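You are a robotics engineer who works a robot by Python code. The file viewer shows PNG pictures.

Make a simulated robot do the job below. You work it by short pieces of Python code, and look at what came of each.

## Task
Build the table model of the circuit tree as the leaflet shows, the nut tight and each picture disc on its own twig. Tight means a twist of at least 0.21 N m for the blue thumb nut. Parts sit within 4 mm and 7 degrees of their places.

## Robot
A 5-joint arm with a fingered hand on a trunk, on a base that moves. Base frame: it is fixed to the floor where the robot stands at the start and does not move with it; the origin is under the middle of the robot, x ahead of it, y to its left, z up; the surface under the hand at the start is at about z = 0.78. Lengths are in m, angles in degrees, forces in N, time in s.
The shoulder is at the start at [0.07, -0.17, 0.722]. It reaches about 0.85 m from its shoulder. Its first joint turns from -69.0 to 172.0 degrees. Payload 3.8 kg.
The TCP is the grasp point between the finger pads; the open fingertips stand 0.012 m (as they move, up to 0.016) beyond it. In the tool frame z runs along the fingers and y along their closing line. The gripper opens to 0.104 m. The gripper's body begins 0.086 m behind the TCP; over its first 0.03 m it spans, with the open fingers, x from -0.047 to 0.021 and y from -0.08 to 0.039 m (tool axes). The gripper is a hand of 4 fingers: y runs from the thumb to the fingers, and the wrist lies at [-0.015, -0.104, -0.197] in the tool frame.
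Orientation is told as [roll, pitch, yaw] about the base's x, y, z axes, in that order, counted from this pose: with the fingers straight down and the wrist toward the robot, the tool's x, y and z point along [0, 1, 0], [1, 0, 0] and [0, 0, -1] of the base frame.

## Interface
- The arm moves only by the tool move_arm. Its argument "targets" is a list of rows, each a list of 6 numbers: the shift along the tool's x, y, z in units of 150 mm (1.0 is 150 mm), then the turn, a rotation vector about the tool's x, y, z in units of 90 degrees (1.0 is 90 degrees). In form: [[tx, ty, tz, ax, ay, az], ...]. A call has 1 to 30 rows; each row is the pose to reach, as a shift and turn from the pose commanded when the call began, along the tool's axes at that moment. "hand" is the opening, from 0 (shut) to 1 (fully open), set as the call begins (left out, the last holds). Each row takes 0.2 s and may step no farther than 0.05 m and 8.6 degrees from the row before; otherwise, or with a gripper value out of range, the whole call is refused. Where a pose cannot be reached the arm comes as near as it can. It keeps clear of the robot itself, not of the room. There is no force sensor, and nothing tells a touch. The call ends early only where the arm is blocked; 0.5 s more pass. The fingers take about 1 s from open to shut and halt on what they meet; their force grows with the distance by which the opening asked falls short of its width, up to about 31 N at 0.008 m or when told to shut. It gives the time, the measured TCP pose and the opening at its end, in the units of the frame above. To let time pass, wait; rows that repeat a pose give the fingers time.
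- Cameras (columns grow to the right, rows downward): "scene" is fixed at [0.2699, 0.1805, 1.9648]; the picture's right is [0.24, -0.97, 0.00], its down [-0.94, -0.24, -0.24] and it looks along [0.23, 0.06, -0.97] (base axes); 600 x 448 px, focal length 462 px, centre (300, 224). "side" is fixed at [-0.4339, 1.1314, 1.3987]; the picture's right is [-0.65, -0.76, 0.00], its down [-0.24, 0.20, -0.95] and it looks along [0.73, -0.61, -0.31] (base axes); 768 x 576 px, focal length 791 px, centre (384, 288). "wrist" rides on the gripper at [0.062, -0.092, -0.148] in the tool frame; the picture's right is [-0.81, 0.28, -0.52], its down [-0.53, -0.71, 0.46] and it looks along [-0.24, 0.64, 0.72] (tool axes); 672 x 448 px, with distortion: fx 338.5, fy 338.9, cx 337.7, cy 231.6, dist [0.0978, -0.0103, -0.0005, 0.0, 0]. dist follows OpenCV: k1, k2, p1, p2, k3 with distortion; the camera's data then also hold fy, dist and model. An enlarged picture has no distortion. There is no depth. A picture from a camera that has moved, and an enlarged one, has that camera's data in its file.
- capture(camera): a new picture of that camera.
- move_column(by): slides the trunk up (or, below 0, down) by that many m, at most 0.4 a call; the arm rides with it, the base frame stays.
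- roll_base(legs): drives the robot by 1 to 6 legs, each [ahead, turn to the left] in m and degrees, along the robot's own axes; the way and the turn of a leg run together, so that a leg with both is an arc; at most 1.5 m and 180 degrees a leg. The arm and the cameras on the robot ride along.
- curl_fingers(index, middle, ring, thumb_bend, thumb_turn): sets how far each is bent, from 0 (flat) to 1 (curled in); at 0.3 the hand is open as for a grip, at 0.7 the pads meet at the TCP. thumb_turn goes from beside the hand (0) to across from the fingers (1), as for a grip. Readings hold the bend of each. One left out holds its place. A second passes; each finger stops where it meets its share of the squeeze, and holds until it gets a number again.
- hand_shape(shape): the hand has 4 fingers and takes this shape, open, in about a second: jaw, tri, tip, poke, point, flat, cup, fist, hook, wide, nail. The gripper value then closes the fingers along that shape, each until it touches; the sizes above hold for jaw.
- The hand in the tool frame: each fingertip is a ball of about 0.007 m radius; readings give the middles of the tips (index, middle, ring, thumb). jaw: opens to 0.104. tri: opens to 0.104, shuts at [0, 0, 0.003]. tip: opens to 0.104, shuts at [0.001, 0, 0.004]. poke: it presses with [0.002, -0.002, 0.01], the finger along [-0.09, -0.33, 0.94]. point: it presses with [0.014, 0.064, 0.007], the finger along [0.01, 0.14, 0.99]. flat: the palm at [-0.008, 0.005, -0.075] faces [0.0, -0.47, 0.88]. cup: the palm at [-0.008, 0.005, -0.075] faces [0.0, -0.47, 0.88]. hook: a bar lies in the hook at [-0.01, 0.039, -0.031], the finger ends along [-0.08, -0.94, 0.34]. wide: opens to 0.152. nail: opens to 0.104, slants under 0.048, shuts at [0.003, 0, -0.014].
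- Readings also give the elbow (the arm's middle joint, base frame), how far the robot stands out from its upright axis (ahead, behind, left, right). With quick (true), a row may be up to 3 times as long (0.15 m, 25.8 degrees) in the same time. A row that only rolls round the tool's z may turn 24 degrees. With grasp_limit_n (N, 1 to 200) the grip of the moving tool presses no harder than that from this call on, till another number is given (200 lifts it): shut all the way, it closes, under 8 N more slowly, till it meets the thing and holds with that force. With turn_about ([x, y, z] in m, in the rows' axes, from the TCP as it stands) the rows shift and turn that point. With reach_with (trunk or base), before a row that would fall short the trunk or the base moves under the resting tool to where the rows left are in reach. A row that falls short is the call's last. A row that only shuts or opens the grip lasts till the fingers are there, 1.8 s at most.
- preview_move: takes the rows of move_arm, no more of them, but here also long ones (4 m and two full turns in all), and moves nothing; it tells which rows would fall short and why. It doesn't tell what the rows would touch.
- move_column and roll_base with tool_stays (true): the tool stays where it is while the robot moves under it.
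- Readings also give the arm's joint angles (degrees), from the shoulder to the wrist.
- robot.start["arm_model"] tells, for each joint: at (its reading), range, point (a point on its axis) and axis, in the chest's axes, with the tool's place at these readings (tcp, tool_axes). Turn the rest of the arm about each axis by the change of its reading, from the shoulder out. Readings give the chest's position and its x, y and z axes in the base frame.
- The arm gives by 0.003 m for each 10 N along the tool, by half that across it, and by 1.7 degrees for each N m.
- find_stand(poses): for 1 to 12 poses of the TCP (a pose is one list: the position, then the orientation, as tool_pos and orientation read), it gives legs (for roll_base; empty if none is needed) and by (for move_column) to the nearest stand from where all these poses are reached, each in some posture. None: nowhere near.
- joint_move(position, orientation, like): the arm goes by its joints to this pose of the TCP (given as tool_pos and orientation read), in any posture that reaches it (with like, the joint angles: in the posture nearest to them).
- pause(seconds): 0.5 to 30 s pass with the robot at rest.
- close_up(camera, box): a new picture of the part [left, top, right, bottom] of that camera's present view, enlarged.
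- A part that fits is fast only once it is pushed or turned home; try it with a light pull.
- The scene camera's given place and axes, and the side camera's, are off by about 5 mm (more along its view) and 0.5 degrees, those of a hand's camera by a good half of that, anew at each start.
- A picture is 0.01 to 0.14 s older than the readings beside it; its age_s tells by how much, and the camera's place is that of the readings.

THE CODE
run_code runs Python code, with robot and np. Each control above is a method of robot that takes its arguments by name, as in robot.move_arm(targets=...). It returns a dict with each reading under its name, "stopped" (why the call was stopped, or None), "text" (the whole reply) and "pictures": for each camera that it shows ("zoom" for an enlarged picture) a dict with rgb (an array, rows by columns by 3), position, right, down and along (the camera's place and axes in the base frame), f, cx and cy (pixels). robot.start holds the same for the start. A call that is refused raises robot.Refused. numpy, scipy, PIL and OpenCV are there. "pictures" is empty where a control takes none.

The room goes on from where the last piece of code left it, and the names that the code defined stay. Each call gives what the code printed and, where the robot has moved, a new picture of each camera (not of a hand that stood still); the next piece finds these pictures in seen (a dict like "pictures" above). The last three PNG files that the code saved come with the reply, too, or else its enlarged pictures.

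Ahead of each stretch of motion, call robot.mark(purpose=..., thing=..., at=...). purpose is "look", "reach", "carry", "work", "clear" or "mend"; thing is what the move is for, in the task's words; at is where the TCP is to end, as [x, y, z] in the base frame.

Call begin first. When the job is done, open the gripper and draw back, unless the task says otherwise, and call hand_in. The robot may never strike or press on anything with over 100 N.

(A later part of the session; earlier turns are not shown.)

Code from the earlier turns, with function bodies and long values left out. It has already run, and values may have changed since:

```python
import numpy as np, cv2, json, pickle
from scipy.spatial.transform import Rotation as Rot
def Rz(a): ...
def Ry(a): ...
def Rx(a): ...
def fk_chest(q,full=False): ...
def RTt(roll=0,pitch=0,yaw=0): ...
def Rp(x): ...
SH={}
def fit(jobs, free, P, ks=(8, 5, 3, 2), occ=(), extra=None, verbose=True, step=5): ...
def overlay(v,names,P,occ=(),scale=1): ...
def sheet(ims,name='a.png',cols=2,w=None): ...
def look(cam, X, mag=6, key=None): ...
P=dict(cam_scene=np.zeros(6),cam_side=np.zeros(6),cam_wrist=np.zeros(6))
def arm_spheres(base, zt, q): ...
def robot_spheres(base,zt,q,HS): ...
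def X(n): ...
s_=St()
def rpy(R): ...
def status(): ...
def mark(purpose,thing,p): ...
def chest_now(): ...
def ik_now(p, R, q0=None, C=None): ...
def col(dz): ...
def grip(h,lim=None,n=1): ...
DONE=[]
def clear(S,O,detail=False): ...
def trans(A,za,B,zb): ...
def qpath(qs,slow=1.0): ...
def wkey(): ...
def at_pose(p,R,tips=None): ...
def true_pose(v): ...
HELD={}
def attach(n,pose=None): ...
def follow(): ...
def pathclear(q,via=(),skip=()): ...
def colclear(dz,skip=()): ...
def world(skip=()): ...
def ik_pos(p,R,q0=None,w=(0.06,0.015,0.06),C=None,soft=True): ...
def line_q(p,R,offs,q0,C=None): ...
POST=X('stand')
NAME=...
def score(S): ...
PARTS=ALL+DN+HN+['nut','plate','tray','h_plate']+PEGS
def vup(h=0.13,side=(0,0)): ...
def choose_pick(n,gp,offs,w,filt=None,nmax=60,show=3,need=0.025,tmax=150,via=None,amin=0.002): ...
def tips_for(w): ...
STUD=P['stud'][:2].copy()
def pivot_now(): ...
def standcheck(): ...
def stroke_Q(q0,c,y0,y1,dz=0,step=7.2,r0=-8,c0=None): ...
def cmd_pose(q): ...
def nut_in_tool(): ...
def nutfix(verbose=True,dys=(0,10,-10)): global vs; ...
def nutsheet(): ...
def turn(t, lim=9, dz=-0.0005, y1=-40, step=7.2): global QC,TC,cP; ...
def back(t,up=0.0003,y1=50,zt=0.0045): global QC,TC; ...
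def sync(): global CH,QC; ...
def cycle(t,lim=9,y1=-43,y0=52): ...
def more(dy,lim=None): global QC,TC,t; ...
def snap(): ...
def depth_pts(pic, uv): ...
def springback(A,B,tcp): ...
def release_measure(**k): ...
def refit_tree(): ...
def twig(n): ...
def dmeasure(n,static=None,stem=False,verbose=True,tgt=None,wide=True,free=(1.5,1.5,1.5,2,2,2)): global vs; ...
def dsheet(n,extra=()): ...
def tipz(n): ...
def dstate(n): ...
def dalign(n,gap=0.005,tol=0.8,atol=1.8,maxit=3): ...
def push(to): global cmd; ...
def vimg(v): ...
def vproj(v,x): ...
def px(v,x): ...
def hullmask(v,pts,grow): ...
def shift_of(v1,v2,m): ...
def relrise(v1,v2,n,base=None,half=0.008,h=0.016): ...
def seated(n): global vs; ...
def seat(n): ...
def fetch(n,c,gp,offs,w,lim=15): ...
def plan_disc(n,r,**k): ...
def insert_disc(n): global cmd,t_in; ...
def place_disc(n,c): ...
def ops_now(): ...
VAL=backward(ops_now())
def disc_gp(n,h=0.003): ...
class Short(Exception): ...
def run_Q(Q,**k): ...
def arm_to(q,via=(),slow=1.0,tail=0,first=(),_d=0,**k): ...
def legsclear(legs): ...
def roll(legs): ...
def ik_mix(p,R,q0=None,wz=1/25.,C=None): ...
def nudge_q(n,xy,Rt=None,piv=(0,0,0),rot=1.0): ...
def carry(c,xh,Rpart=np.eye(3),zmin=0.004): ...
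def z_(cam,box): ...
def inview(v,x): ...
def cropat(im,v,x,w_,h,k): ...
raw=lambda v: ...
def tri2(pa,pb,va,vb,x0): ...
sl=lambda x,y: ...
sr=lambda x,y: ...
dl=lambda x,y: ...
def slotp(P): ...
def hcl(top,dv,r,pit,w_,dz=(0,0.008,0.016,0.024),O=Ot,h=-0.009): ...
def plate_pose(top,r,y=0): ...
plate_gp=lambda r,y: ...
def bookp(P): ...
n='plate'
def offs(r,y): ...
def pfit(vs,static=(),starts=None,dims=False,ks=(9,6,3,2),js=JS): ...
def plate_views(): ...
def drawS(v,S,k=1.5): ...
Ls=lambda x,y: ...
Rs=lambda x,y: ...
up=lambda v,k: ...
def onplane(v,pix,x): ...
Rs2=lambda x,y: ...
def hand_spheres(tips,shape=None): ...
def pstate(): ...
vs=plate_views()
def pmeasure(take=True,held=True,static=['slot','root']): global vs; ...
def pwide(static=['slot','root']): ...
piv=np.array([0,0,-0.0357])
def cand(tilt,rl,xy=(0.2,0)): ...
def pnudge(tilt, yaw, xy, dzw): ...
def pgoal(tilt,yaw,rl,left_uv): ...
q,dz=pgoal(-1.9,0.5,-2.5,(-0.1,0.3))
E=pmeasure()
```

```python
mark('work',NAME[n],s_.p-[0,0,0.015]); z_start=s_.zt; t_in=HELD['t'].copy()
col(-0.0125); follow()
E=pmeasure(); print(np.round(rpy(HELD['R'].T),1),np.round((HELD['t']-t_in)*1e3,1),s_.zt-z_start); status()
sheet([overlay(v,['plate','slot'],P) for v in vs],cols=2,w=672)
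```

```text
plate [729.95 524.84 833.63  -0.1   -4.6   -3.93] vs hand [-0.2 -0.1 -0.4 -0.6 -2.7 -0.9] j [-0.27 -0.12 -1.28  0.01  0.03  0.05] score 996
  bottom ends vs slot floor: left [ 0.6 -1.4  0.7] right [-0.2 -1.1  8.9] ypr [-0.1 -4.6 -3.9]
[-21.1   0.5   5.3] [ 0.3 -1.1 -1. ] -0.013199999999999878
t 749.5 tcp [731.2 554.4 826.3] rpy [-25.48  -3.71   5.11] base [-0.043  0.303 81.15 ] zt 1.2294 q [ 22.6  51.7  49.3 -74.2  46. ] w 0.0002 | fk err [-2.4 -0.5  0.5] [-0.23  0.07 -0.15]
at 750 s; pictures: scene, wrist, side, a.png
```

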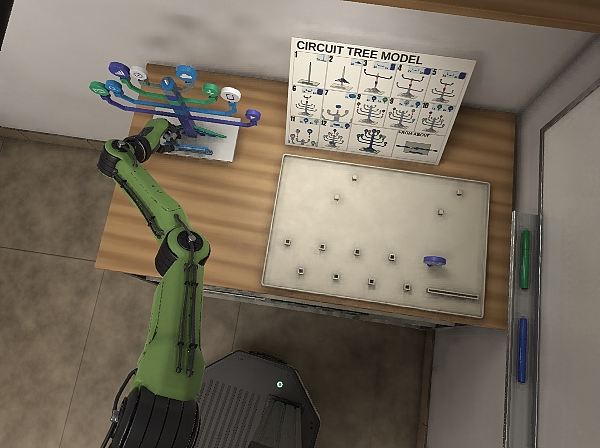

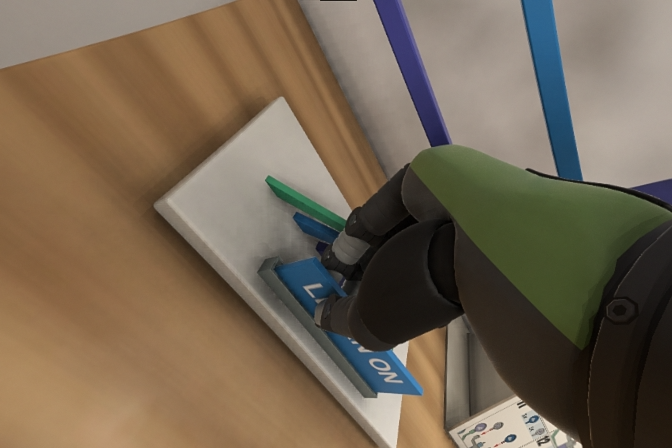

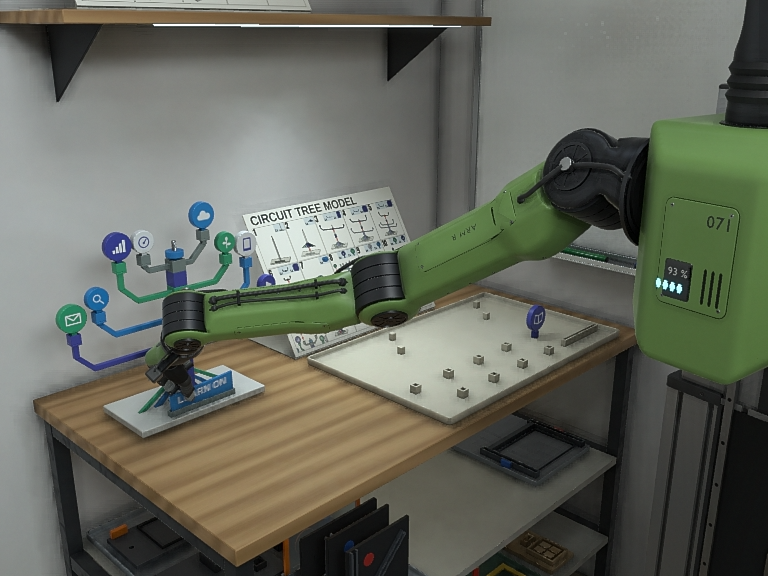

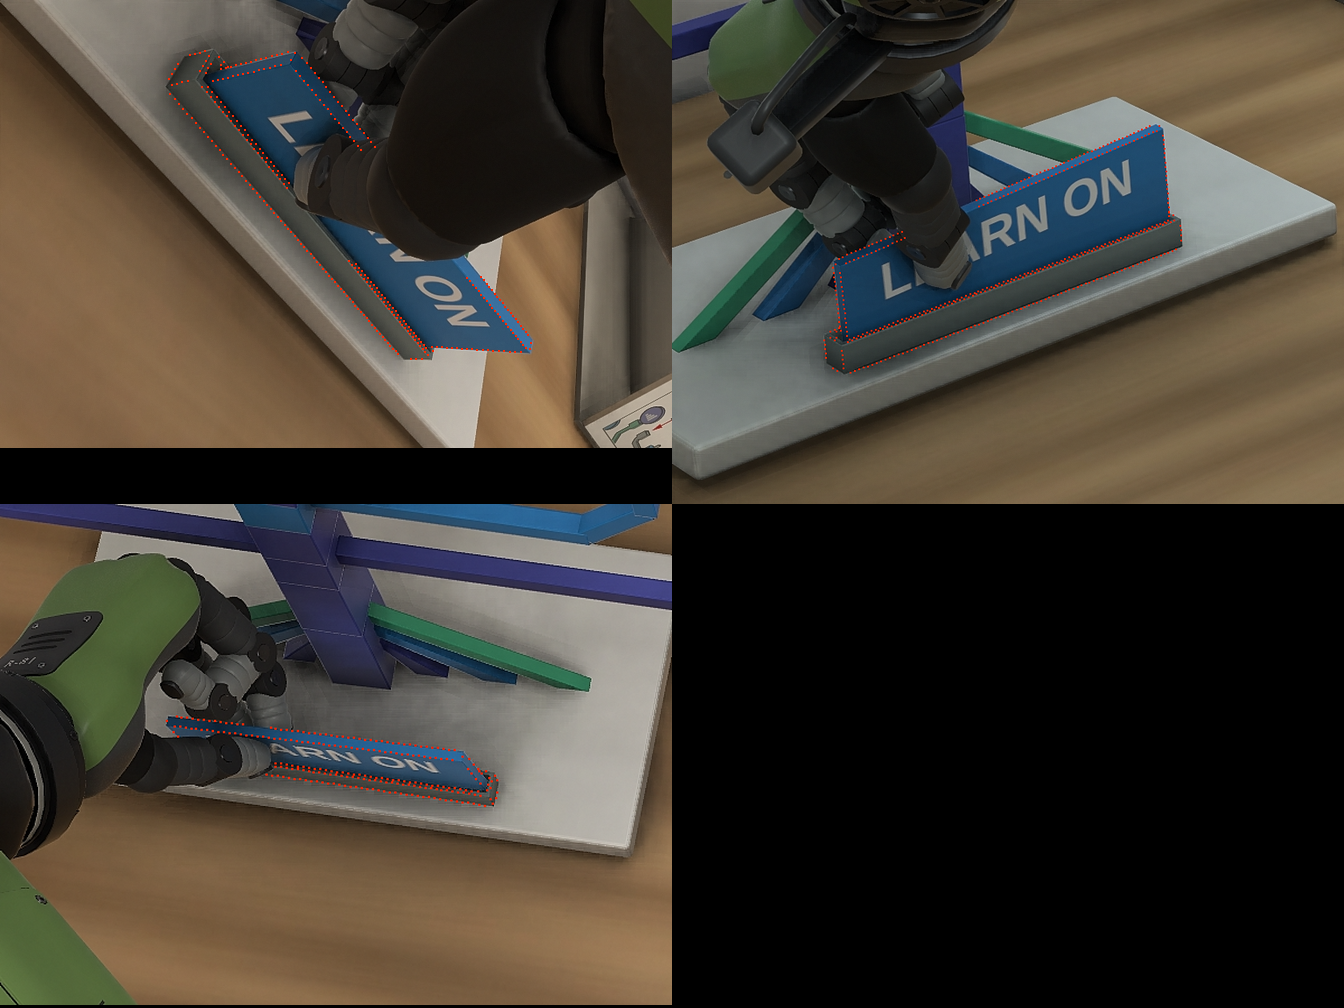

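```python
def armshift(d,dR=np.eye(3)):
    o,Rc=chest_now(); a0,b0=fk_chest(s_.q); q,e=ik_pos(o+Rc@a0+np.array(d),dR@Rc@b0,s_.q,soft=False,w=(0.03,0.03,0.06)); print('dq',np.round(q-s_.q,2),'rot',np.round(np.degrees(Rot.from_matrix(Rc@fk_chest(q)[1]@(Rc@b0).T).as_rotvec()),2)); return q
q=armshift([0.0015,0.0,-0.0042]); p0=s_.p.copy()
assert run_Q([s_.q,(s_.q+q)/2,q]); follow(); print(np.round((s_.p-p0)*1e3,1))
vs=plate_views(); P['j_'+vs[0].key]=np.zeros(6)
def pseated(rolls=(0,-1.3,-2.6,-4),static=['slot','root']):
    k=vs[0].key; best=None; JW=[1.5]*3+[.1]*3
    for d in([0,0,0],[2,0,0],[-2,0,0],[0,2,0],[0,-2,0],[0,0,2],[0,0,-2]):
        P['j_'+k]=np.r_[d,0,0,0.]; sc=score(fit([(vs[0],static)],{'j_'+k:JW},P,ks=(6,4,2),occ=PARTS,verbose=False,step=5))
        if best is None or sc>best[0]: best=(sc,P['j_'+k].copy())
    j0=best[1]; best=None
    for rl in rolls:
        for tl in(0,-3.5,2.5):
            for z in(0,2):
                Rt=Ry(tl)@Rx(rl); P['plate']=np.r_[(X('slot')+[0,0.06,z*1e-3]-Rt@[0,0.06,-0.0357])*1e3,0,tl,rl]; P['j_'+k]=j0.copy()
                sc=score(fit([(v,['plate',*static]) for v in vs],{'plate':[2,2,2,2,3,2],'j_'+k:JW},P,ks=(5,3,2),occ=PARTS,verbose=False,step=4))
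                if best is None or sc>best[0]: best=(sc,P['plate'].copy(),P['j_'+k].copy())
    P['plate'],P['j_'+k]=best[1:]; print('  plate',np.round(P['plate'],2),'score %.0f'%best[0])
    if HELD: attach('plate',true_pose(vs[0]))
    return pstate()
E=pseated(); print(np.round(rpy(HELD['R'].T),1),np.round((HELD['t']-t_in)*1e3,1)); status()
sheet([overlay(v,['plate','slot'],P) for v in vs],cols=2,w=672)
```

```text
dq [ 0.38 -0.21 -1.26  1.25  0.03] rot [0.42 0.13 0.05]
[ 1.5 -0.2 -1.5]
  plate [730.78 524.89 833.5   -0.12  -3.15  -3.78] score 999
  bottom ends vs slot floor: left [ 0.5 -1.2  0.6] right [-0.2 -0.9  8.5] ypr [-0.1 -3.1 -3.8]
[-21.   -1.2   5.1] [ 0.2 -1.1 -2.1]
t 750.3 tcp [732.7 554.  824.9] rpy [-25.08  -3.96   5.06] base [-0.045  0.302 81.155] zt 1.2299 q [ 22.7  51.6  48.7 -73.5  46.2] w 0.0002 | fk err [0.3 1.  1. ] [-0.11 -0.12 -0.15]
at 750 s; pictures: scene, wrist, side, a.png
```

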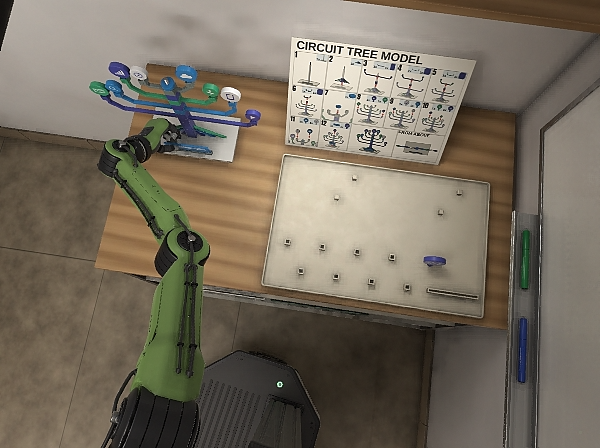

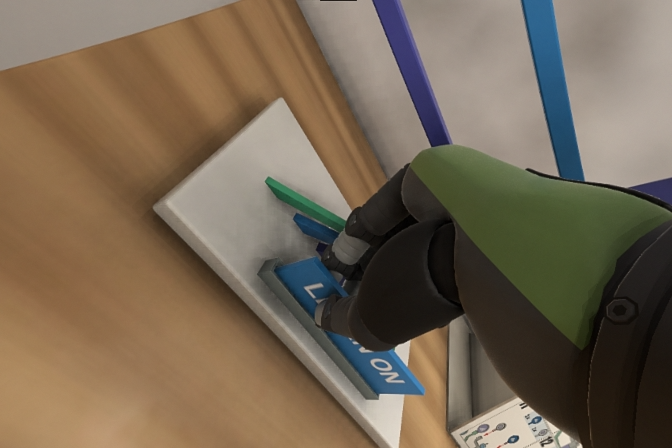

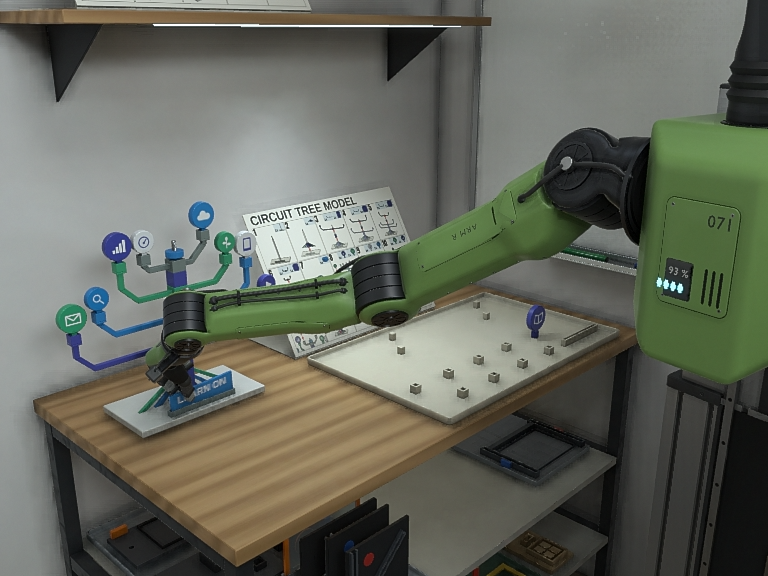

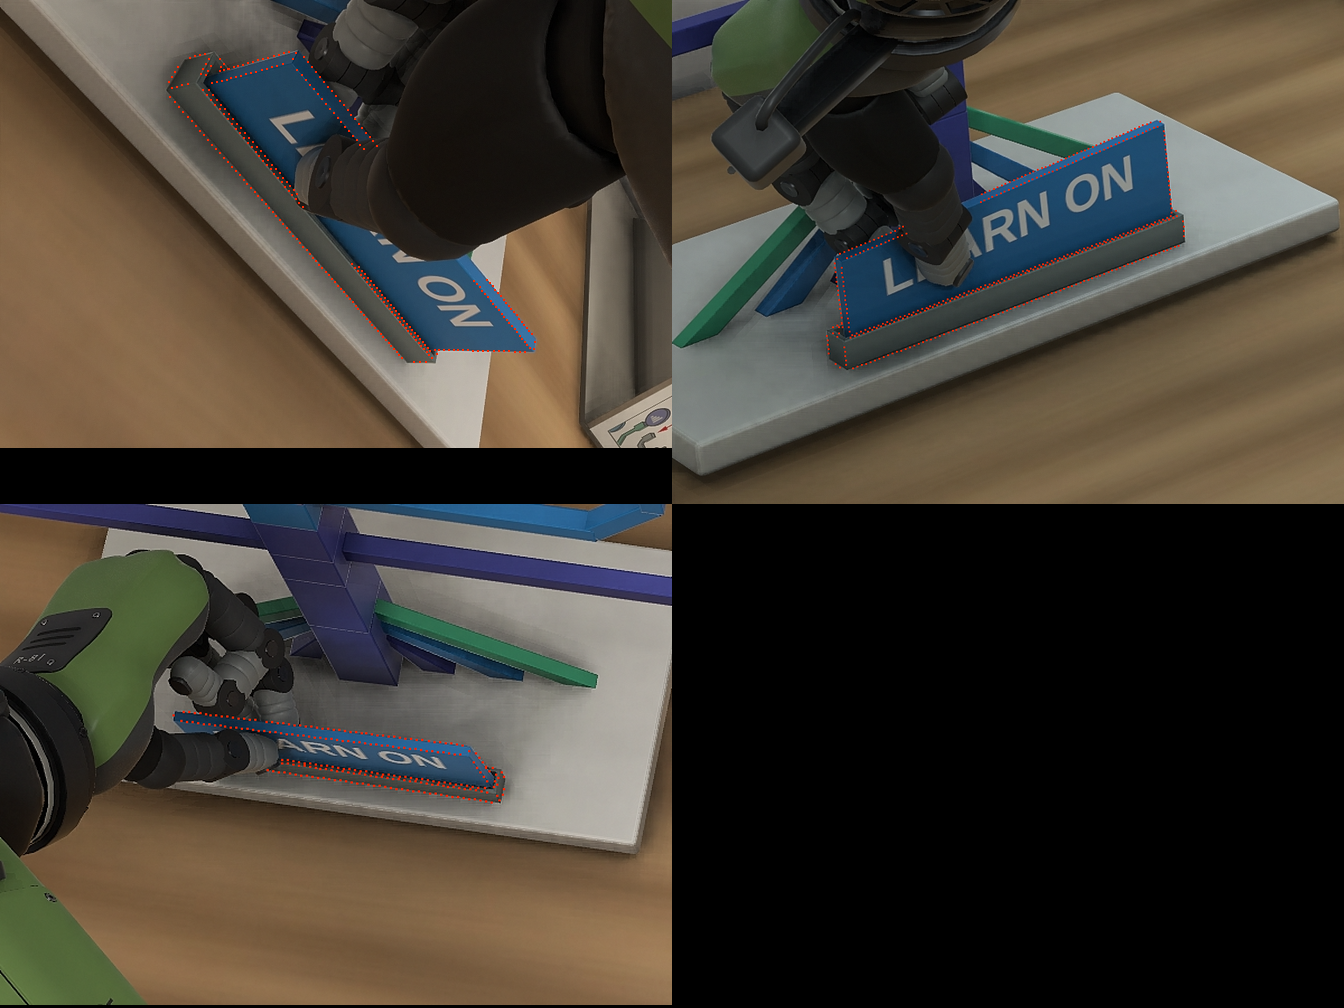

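```python
q=armshift([0.0004,0.0012,0.0058]); p0=s_.p.copy()
assert run_Q([s_.q,(s_.q+q)/2,q]); follow(); print(np.round((s_.p-p0)*1e3,1))
vs=plate_views(); E=pseated(rolls=(-1.3,-2.6,-4,-5.3)); print(np.round(rpy(HELD['R'].T),1),np.round((HELD['t']-t_in)*1e3,1)); status()
sheet([overlay(v,['plate','slot'],P) for v in vs],cols=2,w=672)
```

```text
dq [ 0.28  0.26  0.59 -0.87 -0.41] rot [-0.19 -0.06 -0.03]
[ 0.9 -0.4  1. ]
  plate [731.75 524.79 833.71   0.03  -2.53  -2.9 ] score 970
  bottom ends vs slot floor: left [ 0.8 -0.7  1.7] right [ 0.6 -0.5  7.8] ypr [ 0.  -2.5 -2.9]
[-22.2  -1.6   4.9] [ 2.2  0.5 -0.1]
t 751.1 tcp [731.8 553.7 826.8] rpy [-25.23  -3.89   4.95] base [-0.044  0.304 81.144] zt 1.2286 q [ 22.8  51.7  49.  -74.1  46.1] w 0.0002 | fk err [-1.4 -1.5  1.8] [-0.11 -0.1  -0.07]
at 751 s; pictures: scene, wrist, side, a.png
```

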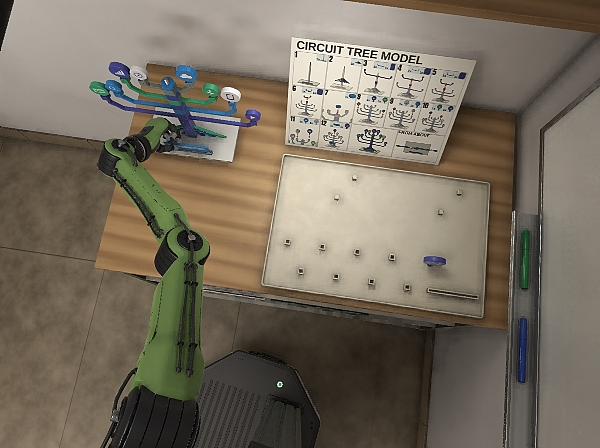

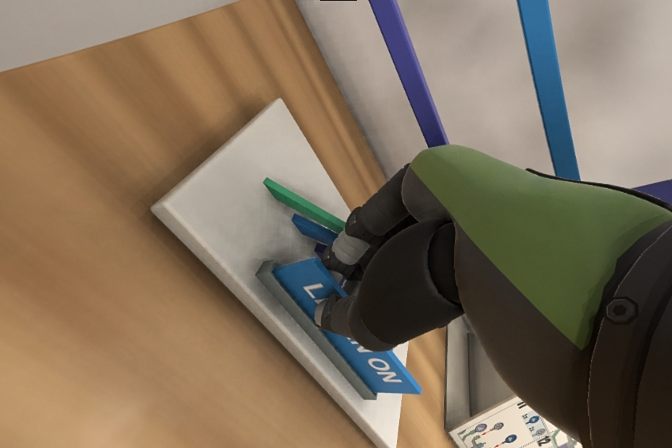

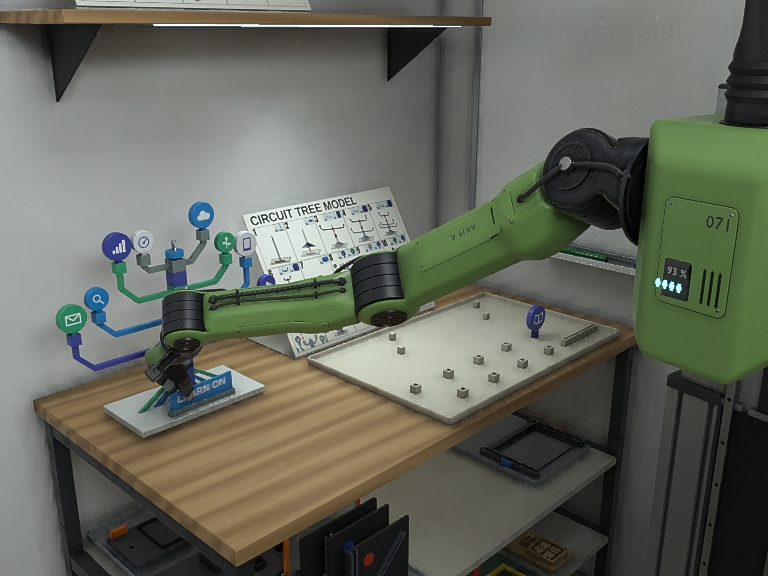

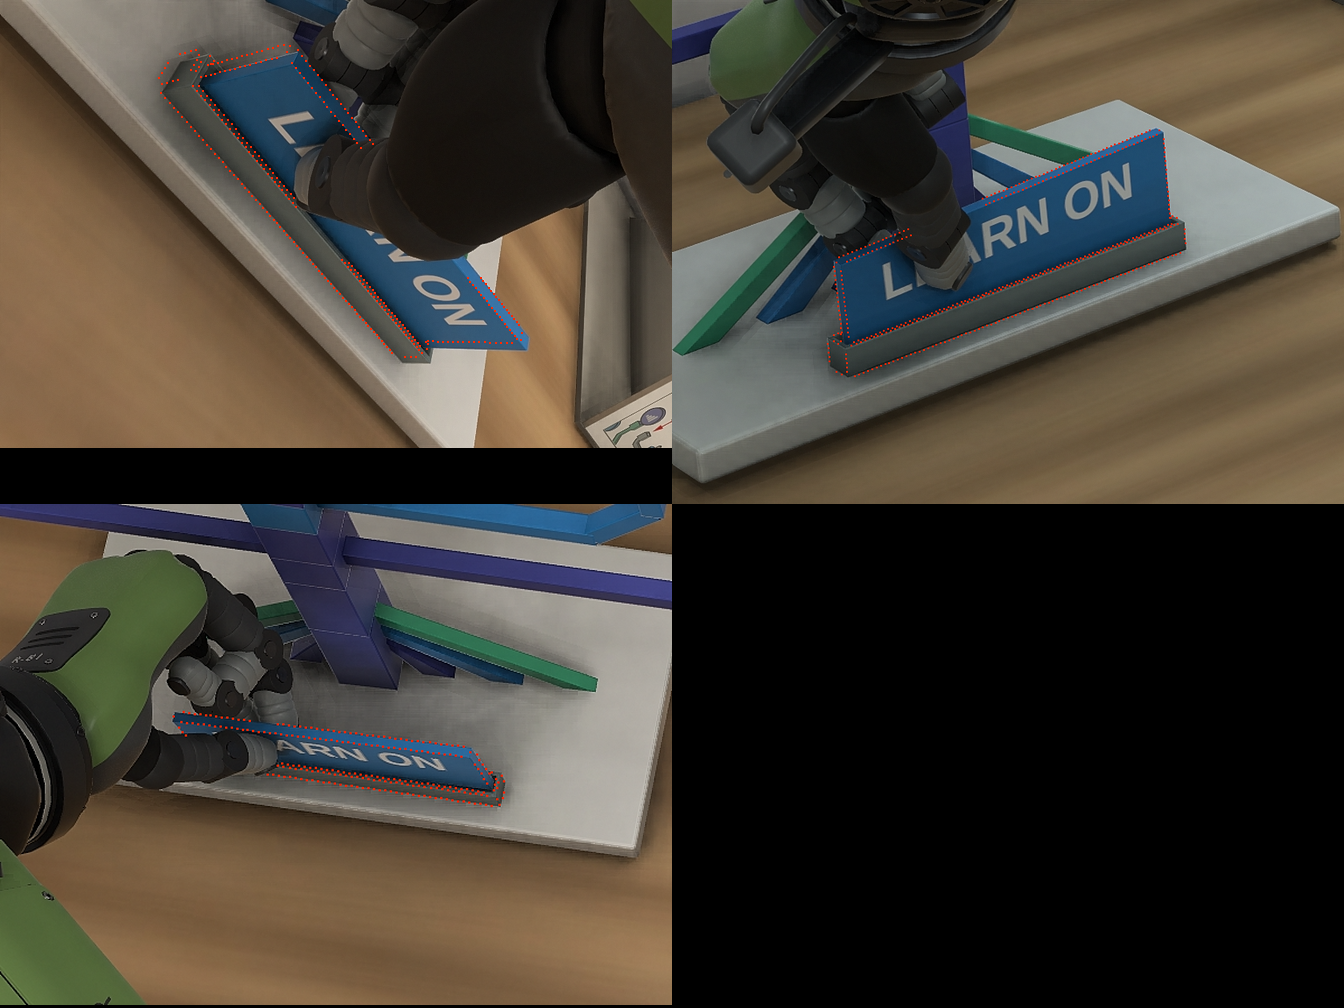

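```python
k=wkey()
a=look('wrist',X('slot')+[0,0.058,0.011],6,k); b=look('wrist',X('slot')+[0,-0.058,0.011],6,k); sc_v=look('scene',X('slot')+[0,-0.03,0.011],6)
sheet([up(a,1.0),up(b,1.0),cropat(up(vs[1],1),vs[1],X('slot')+[0,0.056,0.011],84,56,8),cropat(up(vs[1],1),vs[1],X('slot')+[0,-0.056,0.011],84,56,8),cropat(up(sc_v,1),sc_v,X('slot')+[0,-0.056,0.011],66,44,10.2)],cols=2,w=672)
```

```text
at 751 s; pictures: a.png
```

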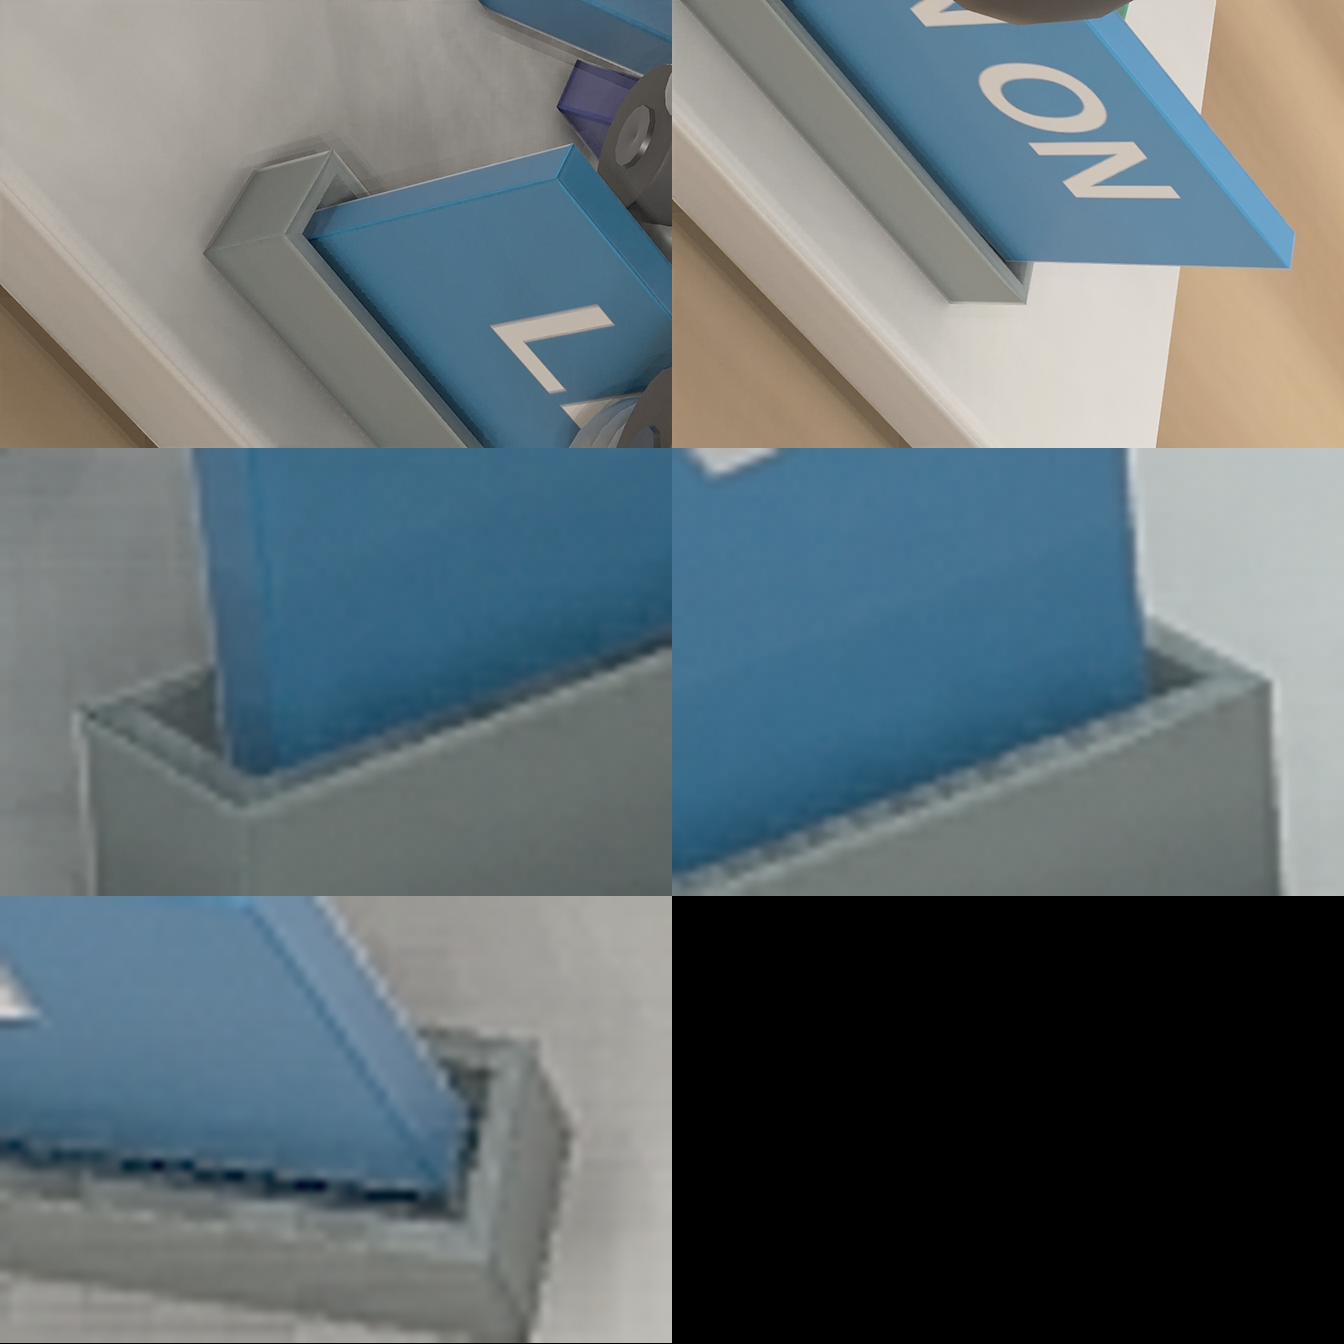

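```python
P['j_'+vs[0].key]=np.zeros(6); attach('plate',true_pose(vs[0]))
q1=armshift([-0.0003,0.0011,-0.0003]); q2=armshift([-0.0003,0.0009,-0.003]); q3=armshift([-0.0002,-0.0002,-0.0058]); p0=s_.p.copy()
assert run_Q([s_.q,q1,q1,q2,q3]); follow(); print(np.round((s_.p-p0)*1e3,1))
vs=plate_views(); E=pseated(); print(np.round(rpy(HELD['R'].T),1),np.round((HELD['t']-t_in)*1e3,1)); status()
sheet([overlay(v,['plate','slot'],P) for v in vs],cols=2,w=672)
```

```text
dq [ 0.13 -0.08 -0.08  0.08  0.02] rot [0.15 0.05 0.02]
dq [ 0.11 -0.22 -0.48  0.58  0.17] rot [0.31 0.1  0.04]
dq [-0.04 -0.32 -0.83  1.04  0.34] rot [0.36 0.11 0.05]
[ 3.3  0.9 -3.3]
  plate [733.13 523.87 829.53  -0.05  -0.19   0.08] score 999
  bottom ends vs slot floor: left [0.7 0.3 0.6] right [0.6 0.3 0.4] ypr [-0.1 -0.2  0.1]
[-24.8  -3.6   5.2] [-0.2 -0.5  0.2]
t 752.1 tcp [734.2 555.2 823.5] rpy [-24.74  -3.84   5.18] base [-0.045  0.302 81.138] zt 1.2296 q [ 23.3  51.5  47.6 -72.6  46. ] w 0.0002 | fk err [-0.4  1.3  1.4] [-0.14 -0.1  -0.02]
at 752 s; pictures: scene, wrist, side, a.png
```

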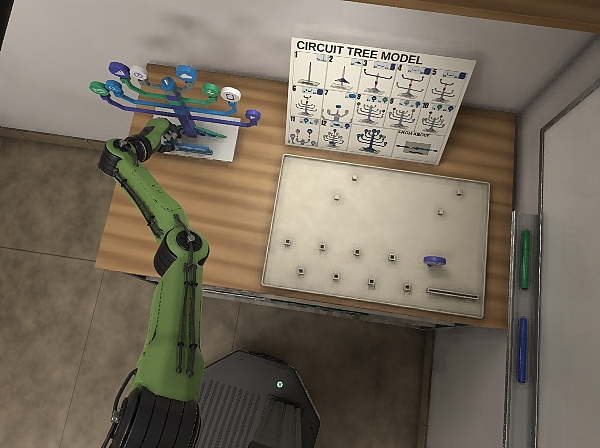

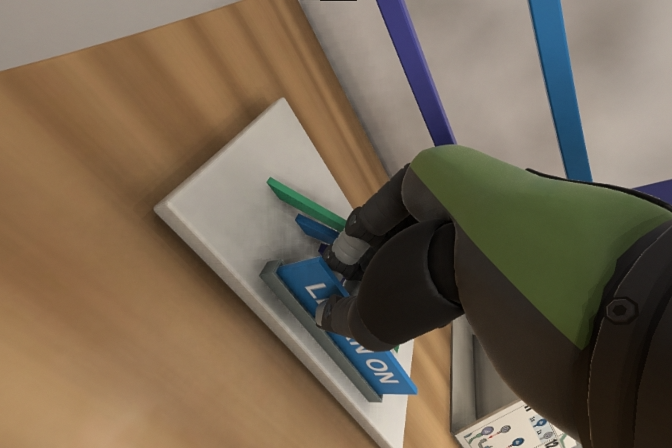

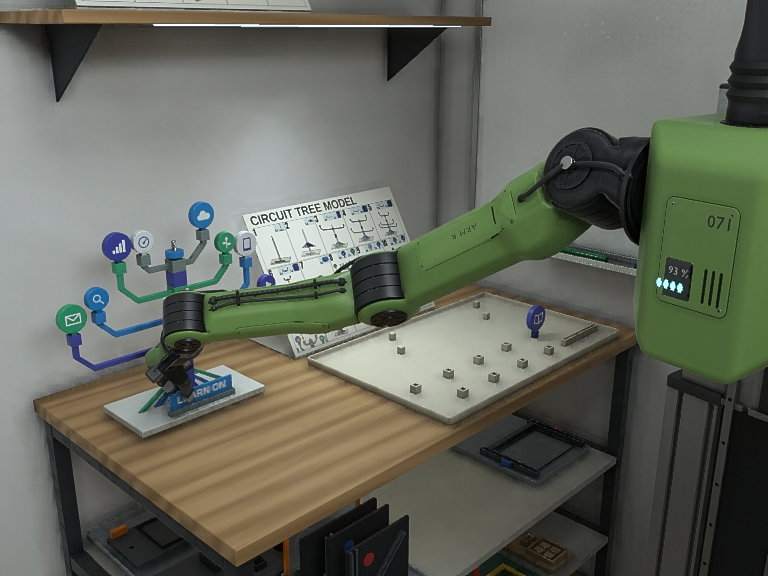

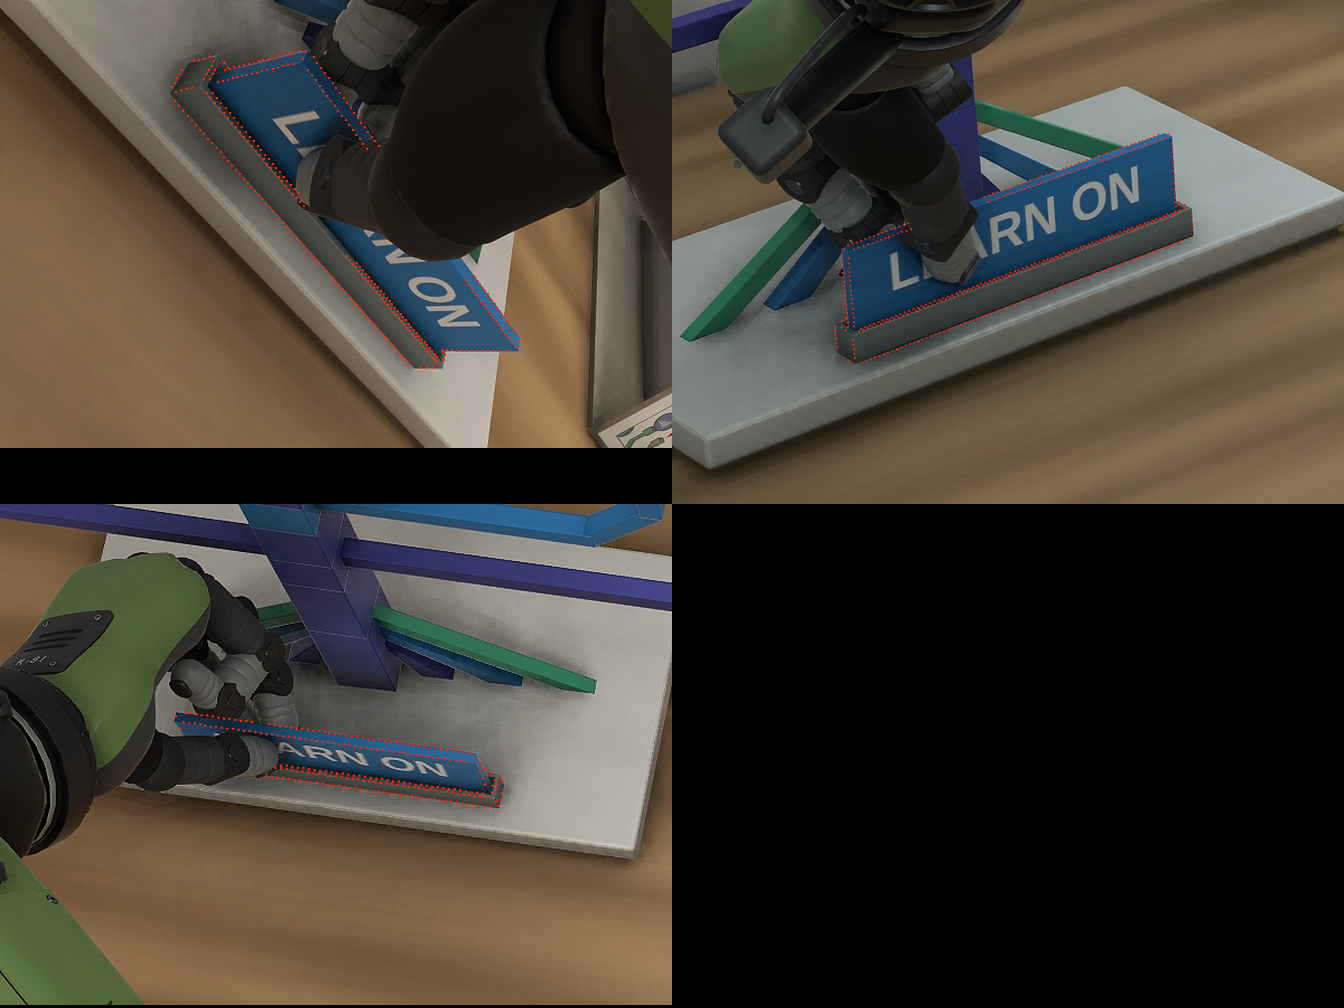

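```python
tp=true_pose(vs[0]); P['plate']=np.r_[X('slot')*1e3+[0,0,36.0],0,0,0]; P['d_plate']=np.array([4,120,36.])
o,Rc=chest_now(); a0,b0=fk_chest(s_.q); p0=o+Rc@a0; R0_=Rc@b0
ro=[np.array(x)*1e-3 for x in([-0.8,0,8],[-1.2,0,16],[-3,0,25],[-16,0,34],[-45,3,48])]
Qr=line_q(p0,R0_,ro,s_.q); HS=hand_spheres(tips_for(0.009)); path=qpath([s_.q,*Qr],0.1)[0]
S=np.vstack([robot_spheres(s_.base,s_.zt,x,HS) for x in path]); S[:,:3]+=tp[0]-arm_spheres(s_.base,s_.zt,s_.q)[0]
print({k:v[0] for k,v in clear(S,world(),True).items()},np.round(Qr[-1]),np.round(rpy(Rc@fk_chest(Qr[-1])[1]),1))
```

```text
{'stand': 0.007, 'purple': 0.0042, 'blue': 0.0117, 'root': 0.005, 'long': 0.0058, 'plate': 0.002} [ 16.  54.  68. -92.  50.] [-28.9  -6.2   3.5]
at 752 s; pictures: none, as the robot has not moved
```

```python
mark('clear',NAME['plate'],s_.p+ro[-1]); grip(0.009/0.104); HELD.clear(); DONE.append('plate'); print(np.round(s_.tips*1e3,1),s_.w)
Qr=line_q(p0,R0_,ro,s_.q) if np.abs(fk_chest(s_.q)[0]-a0).max()<0.004 else Qr
assert s_.w>0.006
arm_to(Qr[-1],via=Qr[3:-1],first=Qr[:3],slow=0.6); status()
vs=plate_views(); E=pseated(rolls=(0,))
sheet([overlay(v,['plate','slot'],P) for v in vs[1:]],cols=2,w=672)
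```

```text
[[  8.1  11.2   3.8]
 [ -9.4  11.6   4. ]
 [-24.9  -6.2 -58.6]
 [ -0.8 -11.7   3.1]] 0.0082
t 755.8 tcp [691.  559.8 870.6] rpy [-28.6  -6.    3.4] base [-0.044  0.303 81.15 ] zt 1.2285 q [ 16.3  53.6  68.2 -91.7  49.7] w 0.0085 | fk err [-0.2  1.   0.2] [ 0.03  0.01 -0.1 ]
  plate [733.17 523.54 829.59  -0.01  -2.75   0.04] score 953
  bottom ends vs slot floor: left [ 2.3 -0.   0.6] right [ 2.3 -0.   0.5] ypr [-0.  -2.8  0. ]
at 756 s; pictures: scene, wrist, side, a.png
```

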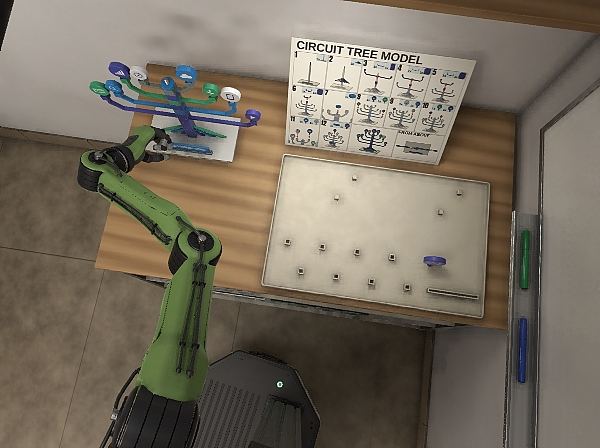

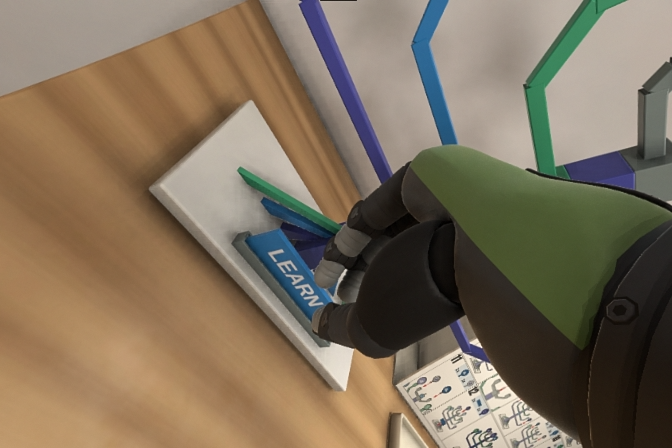

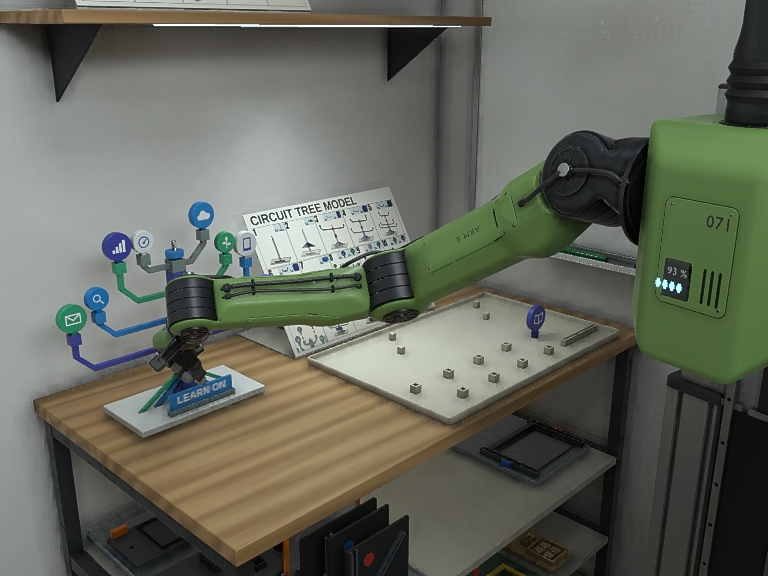

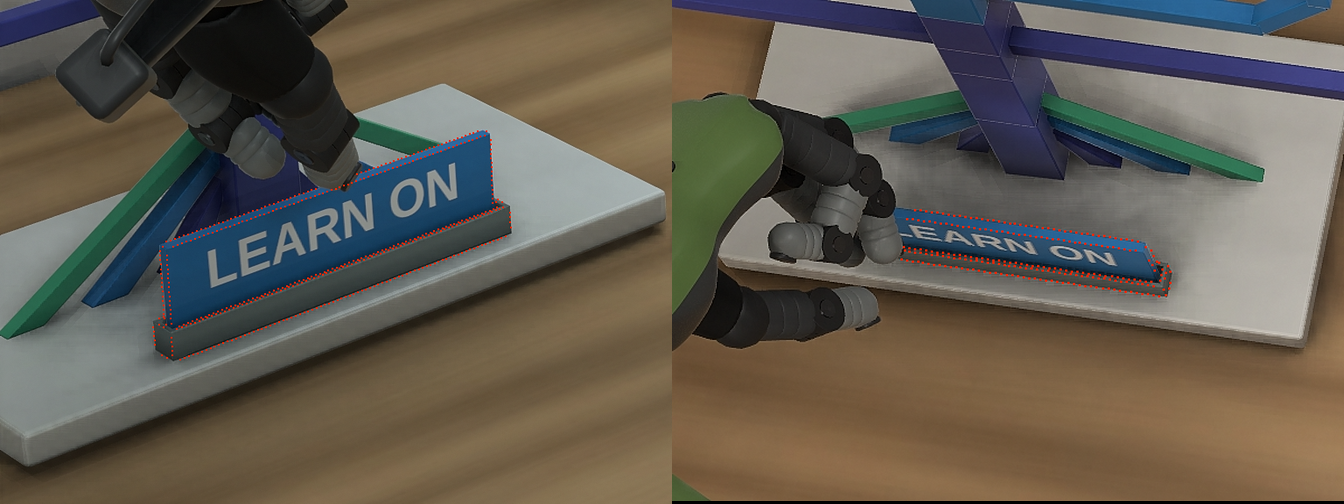

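```python
P['plate']=np.r_[X('slot')*1e3+[0.3,0,36.0],0,0,0]
print(STUD,POST,P['stud'],[ (s[0],np.round(np.min(s[1],0),1),np.round(np.max(s[1],0),1)) for s in SH['stud'](P)])
n='book'; Ob=[o for o in world(('book',))]
for r in(0,12,-12):
    for zc in(0.302,0.306):
        R=RTt(r,0,-2.5); p=POST+[0,0,zc+0.003]-R@np.array([0,0,0.0037])
        print(r,zc,{k:v[0] for k,v in clear(np.vstack([at_pose(p+[0,0,z],R,tips_for(w_)) for z in(0,0.01,0.02,0.03,0.04) for w_ in(0.005,0.028)]),Ob,True).items()})
w=0.028; offs=vup(0.12); gp=disc_gp(n)
Cp=choose_pick(n,gp,offs,w,show=6,via=10,need=0.02,nmax=50)
```

```text
[782.572  523.7392] [0.7826 0.5236 0.7933] [782.572  523.7392 793.5151  -0.0028   0.       0.    ] [('hull', array([ -3.9,  -3.9, 247. ]), array([  3.9,   3.9, 275. ]))]
0 0.302 {}
0 0.306 {}
12 0.302 {'cloud': 0.0067}
12 0.306 {'cloud': 0.0102}
-12 0.302 {}
-12 0.306 {}
22.6 r12 y0 [-0.04  0.3  45.    0.52] [-43  58  33  35 102] [-51  68  20  67 115] cost 5.8 col +0.130 ab legs [[0.0, -36.15]] col +0.000 clear (0.0221, 'green', 611) end (0.047, 'wall', 10) appr (0.044, 'wall') [[ -5.  54.  76. -10.  82.]]
23.3 r0 y0 [-0.04  0.3  40.    0.53] [-48  64  54   9  97] [-58  76  36  55 115] cost 6.0 col +0.139 ab legs [[0.0, -41.15]] col +0.000 clear (0.0205, 'green', 765) end (9, '', -1) appr (0.0441, 'h_plate') [[-24.  55.  69.   9.  82.]]
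23.7 r0 y0 [-0.04  0.3  45.    0.55] [-45  57  43  15  94] [-58  70  32  53 113] cost 6.0 col +0.161 ab legs [[0.0, -36.15]] col +0.000 clear (0.0208, 'peg_blue', 1867) end (9, '', -1) appr (0.0441, 'h_plate') [[-58.  53.  57. -29.  81.]]
24.2 r0 y0 [-0.08  0.25 45.    0.53] [-49  65  57   4 103] [-58  76  35  55 119] cost 6.8 col +0.137 ab legs [[0.0, -14.82], [-0.06, -21.33]] col +0.000 clear (0.0233, 'blue', 3604) end (0.0558, 'wall', 10) appr (0.0441, 'h_plate') [[  1.  52.  77. -17.  84.]]
25.3 r12 y0 [-0.04  0.3  40.    0.51] [-46  63  43  28 103] [-54  74  29  64 117] cost 7.8 col +0.175 ab legs [[0.0, -41.15]] col -0.058 clear (0.0225, 's3', 304) end (0.0438, 'wall', 10) appr (0.0409, 'wall') [[-38.  46.  25. -38.  84.]]
26.5 r0 y0 [-0.04  0.3  35.    0.51] [-51  71  63   4 101] [-58  83  39  57 117] cost 8.0 col +0.175 ab legs [[0.0, -46.15]] col -0.062 clear (0.0238, 'phone', 4335) end (0.054, 'wall', 10) appr (0.0441, 'h_plate') [[-48.  85. 127. -33.  83.]]
at 756 s; pictures: none, as the robot has not moved
```

```python
standcheck()
Cp=choose_pick(n,gp,offs,w,show=7,via=10,need=0.02,nmax=50,filt=lambda s,l:s[7]<-45 and l['r']==0)
l=VAL['book'][0]
for c in Cp[:7]:
    s=c[3]; T=trans(s[None,:],0.83,l['B'],1.13)[0]+l['vb']; i=np.argsort(T)[:2]
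    print(np.round(s[:4],2),'->',[(round(T[j],1),np.round(l['B'][j][:4],2).tolist(),np.round(l['B'][j][4:9]).astype(int).tolist(),round(l['B'][j][10],3)) for j in i])
```

```text
stand moved [-0.02  0.12  0.19 -0.    0.17  0.09] score 405
24.0 r0 y0 [-0.04  0.25 80.    0.43] [154 139  53 -78 -79] [152 133  70 -98 -73] cost 6.7 col +0.056 ab legs [[-0.05, 26.02], [0.0, -27.17]] col +0.000 clear (0.0267, 'green', 303) end (9, '', -1) appr (0.0441, 'h_plate') [[  61.   77.  119. -101.  -12.]]
27.5 r0 y0 [-0.12  0.35 60.    0.14] [120 107  40 -97 -53] [ 112  103   56 -100  -46] cost 12.0 col +0.000 ba legs [[0.0, 67.13], [0.09, 0.0], [0.0, -88.28]] col -0.279 clear (0.0283, 'phone', 4299) end (0.1249, 'tray', 1125) appr (0.0441, 'h_plate') [[  66.   72.   66. -107.    2.]]
28.2 r0 y0 [ -0.04   0.1  -25.     0.49] [ 30 -13  45 -40 -19] [ 28 -16  73 -68 -19] cost 11.1 col +0.171 ab legs [[-0.2, 19.87], [0.0, -126.02]] col +0.000 clear (0.036, 'gauge', 72) end (9, '', -1) appr (0.0441, 'h_plate') []
29.2 r0 y0 [  0.     0.1  -25.     0.47] [ 19 -14  68 -53 -22] [ 23 -16  88 -79 -20] cost 12.0 col +0.142 ab legs [[-0.21, 42.09], [0.0, -148.24]] col +0.000 clear (0.0345, 'grey', 73) end (9, '', -1) appr (0.0441, 'h_plate') []
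29.4 r0 y0 [-0.08  0.4  50.    0.1 ] [ 120  100   39 -100  -55] [ 115   95   58 -103  -50] cost 11.1 col -0.010 ba legs [[0.0, 29.28], [0.1, 0.0], [0.0, -60.43]] col -0.300 clear (0.0217, 'plate', 3279) end (0.1005, 'tray', 1125) appr (0.0441, 'h_plate') []
31.0 r0 y0 [-0.12  0.4  40.    0.07] [117  85  27 -93 -49] [118  81  47 -97 -46] cost 11.9 col +0.000 ba legs [[0.0, 46.96], [0.12, 0.0], [0.0, -88.11]] col -0.339 clear (0.0327, 'plate', 19) end (9, '', -1) appr (0.0441, 'h_plate') []
[-0.04  0.25 80.    0.43] -> [(np.float64(6.8), [-0.04, 0.25, 80.0, 0.06], [74, 62, 46, -94, 23], np.float64(0.036)), (np.float64(7.5), [-0.04, 0.6, 105.0, 0.12], [105, 122, 34, -81, -22], np.float64(0.036))]
[-0.12  0.35 60.    0.14] -> [(np.float64(9.8), [-0.04, 0.6, 85.0, -0.0], [99, 97, 46, -99, -15], np.float64(0.036)), (np.float64(10.1), [-0.04, 0.55, 75.0, -0.04], [94, 80, 50, -104, -7], np.float64(0.036))]
[ -0.04   0.1  -25.     0.49] -> [(np.float64(10.1), [0.0, 0.15, 80.0, 0.16], [63, 52, 48, -89, 37], np.float64(0.036)), (np.float64(10.5), [0.0, 0.2, 75.0, 0.11], [66, 51, 56, -97, 32], np.float64(0.036))]
[  0.     0.1  -25.     0.47] -> [(np.float64(10.0), [0.04, 0.15, 75.0, 0.18], [56, 45, 61, -96, 42], np.float64(0.036)), (np.float64(10.5), [0.0, 0.1, 95.0, 0.13], [68, 67, 35, -84, 36], np.float64(0.036))]
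[-0.08  0.4  50.    0.1 ] -> [(np.float64(11.8), [-0.04, 0.5, 85.0, -0.03], [93, 89, 49, -103, -5], np.float64(0.036)), (np.float64(12.6), [-0.04, 0.55, 90.0, -0.01], [97, 99, 46, -99, -11], np.float64(0.036))]
[-0.12  0.4  40.    0.07] -> [(np.float64(13.1), [-0.04, 0.55, 85.0, -0.02], [96, 93, 48, -101, -10], np.float64(0.036)), (np.float64(13.2), [-0.08, 0.45, 65.0, 0.03], [85, 60, 41, -92, 7], np.float64(0.036))]
at 756 s; pictures: 3449_zoom.png, 3450_zoom.png
```

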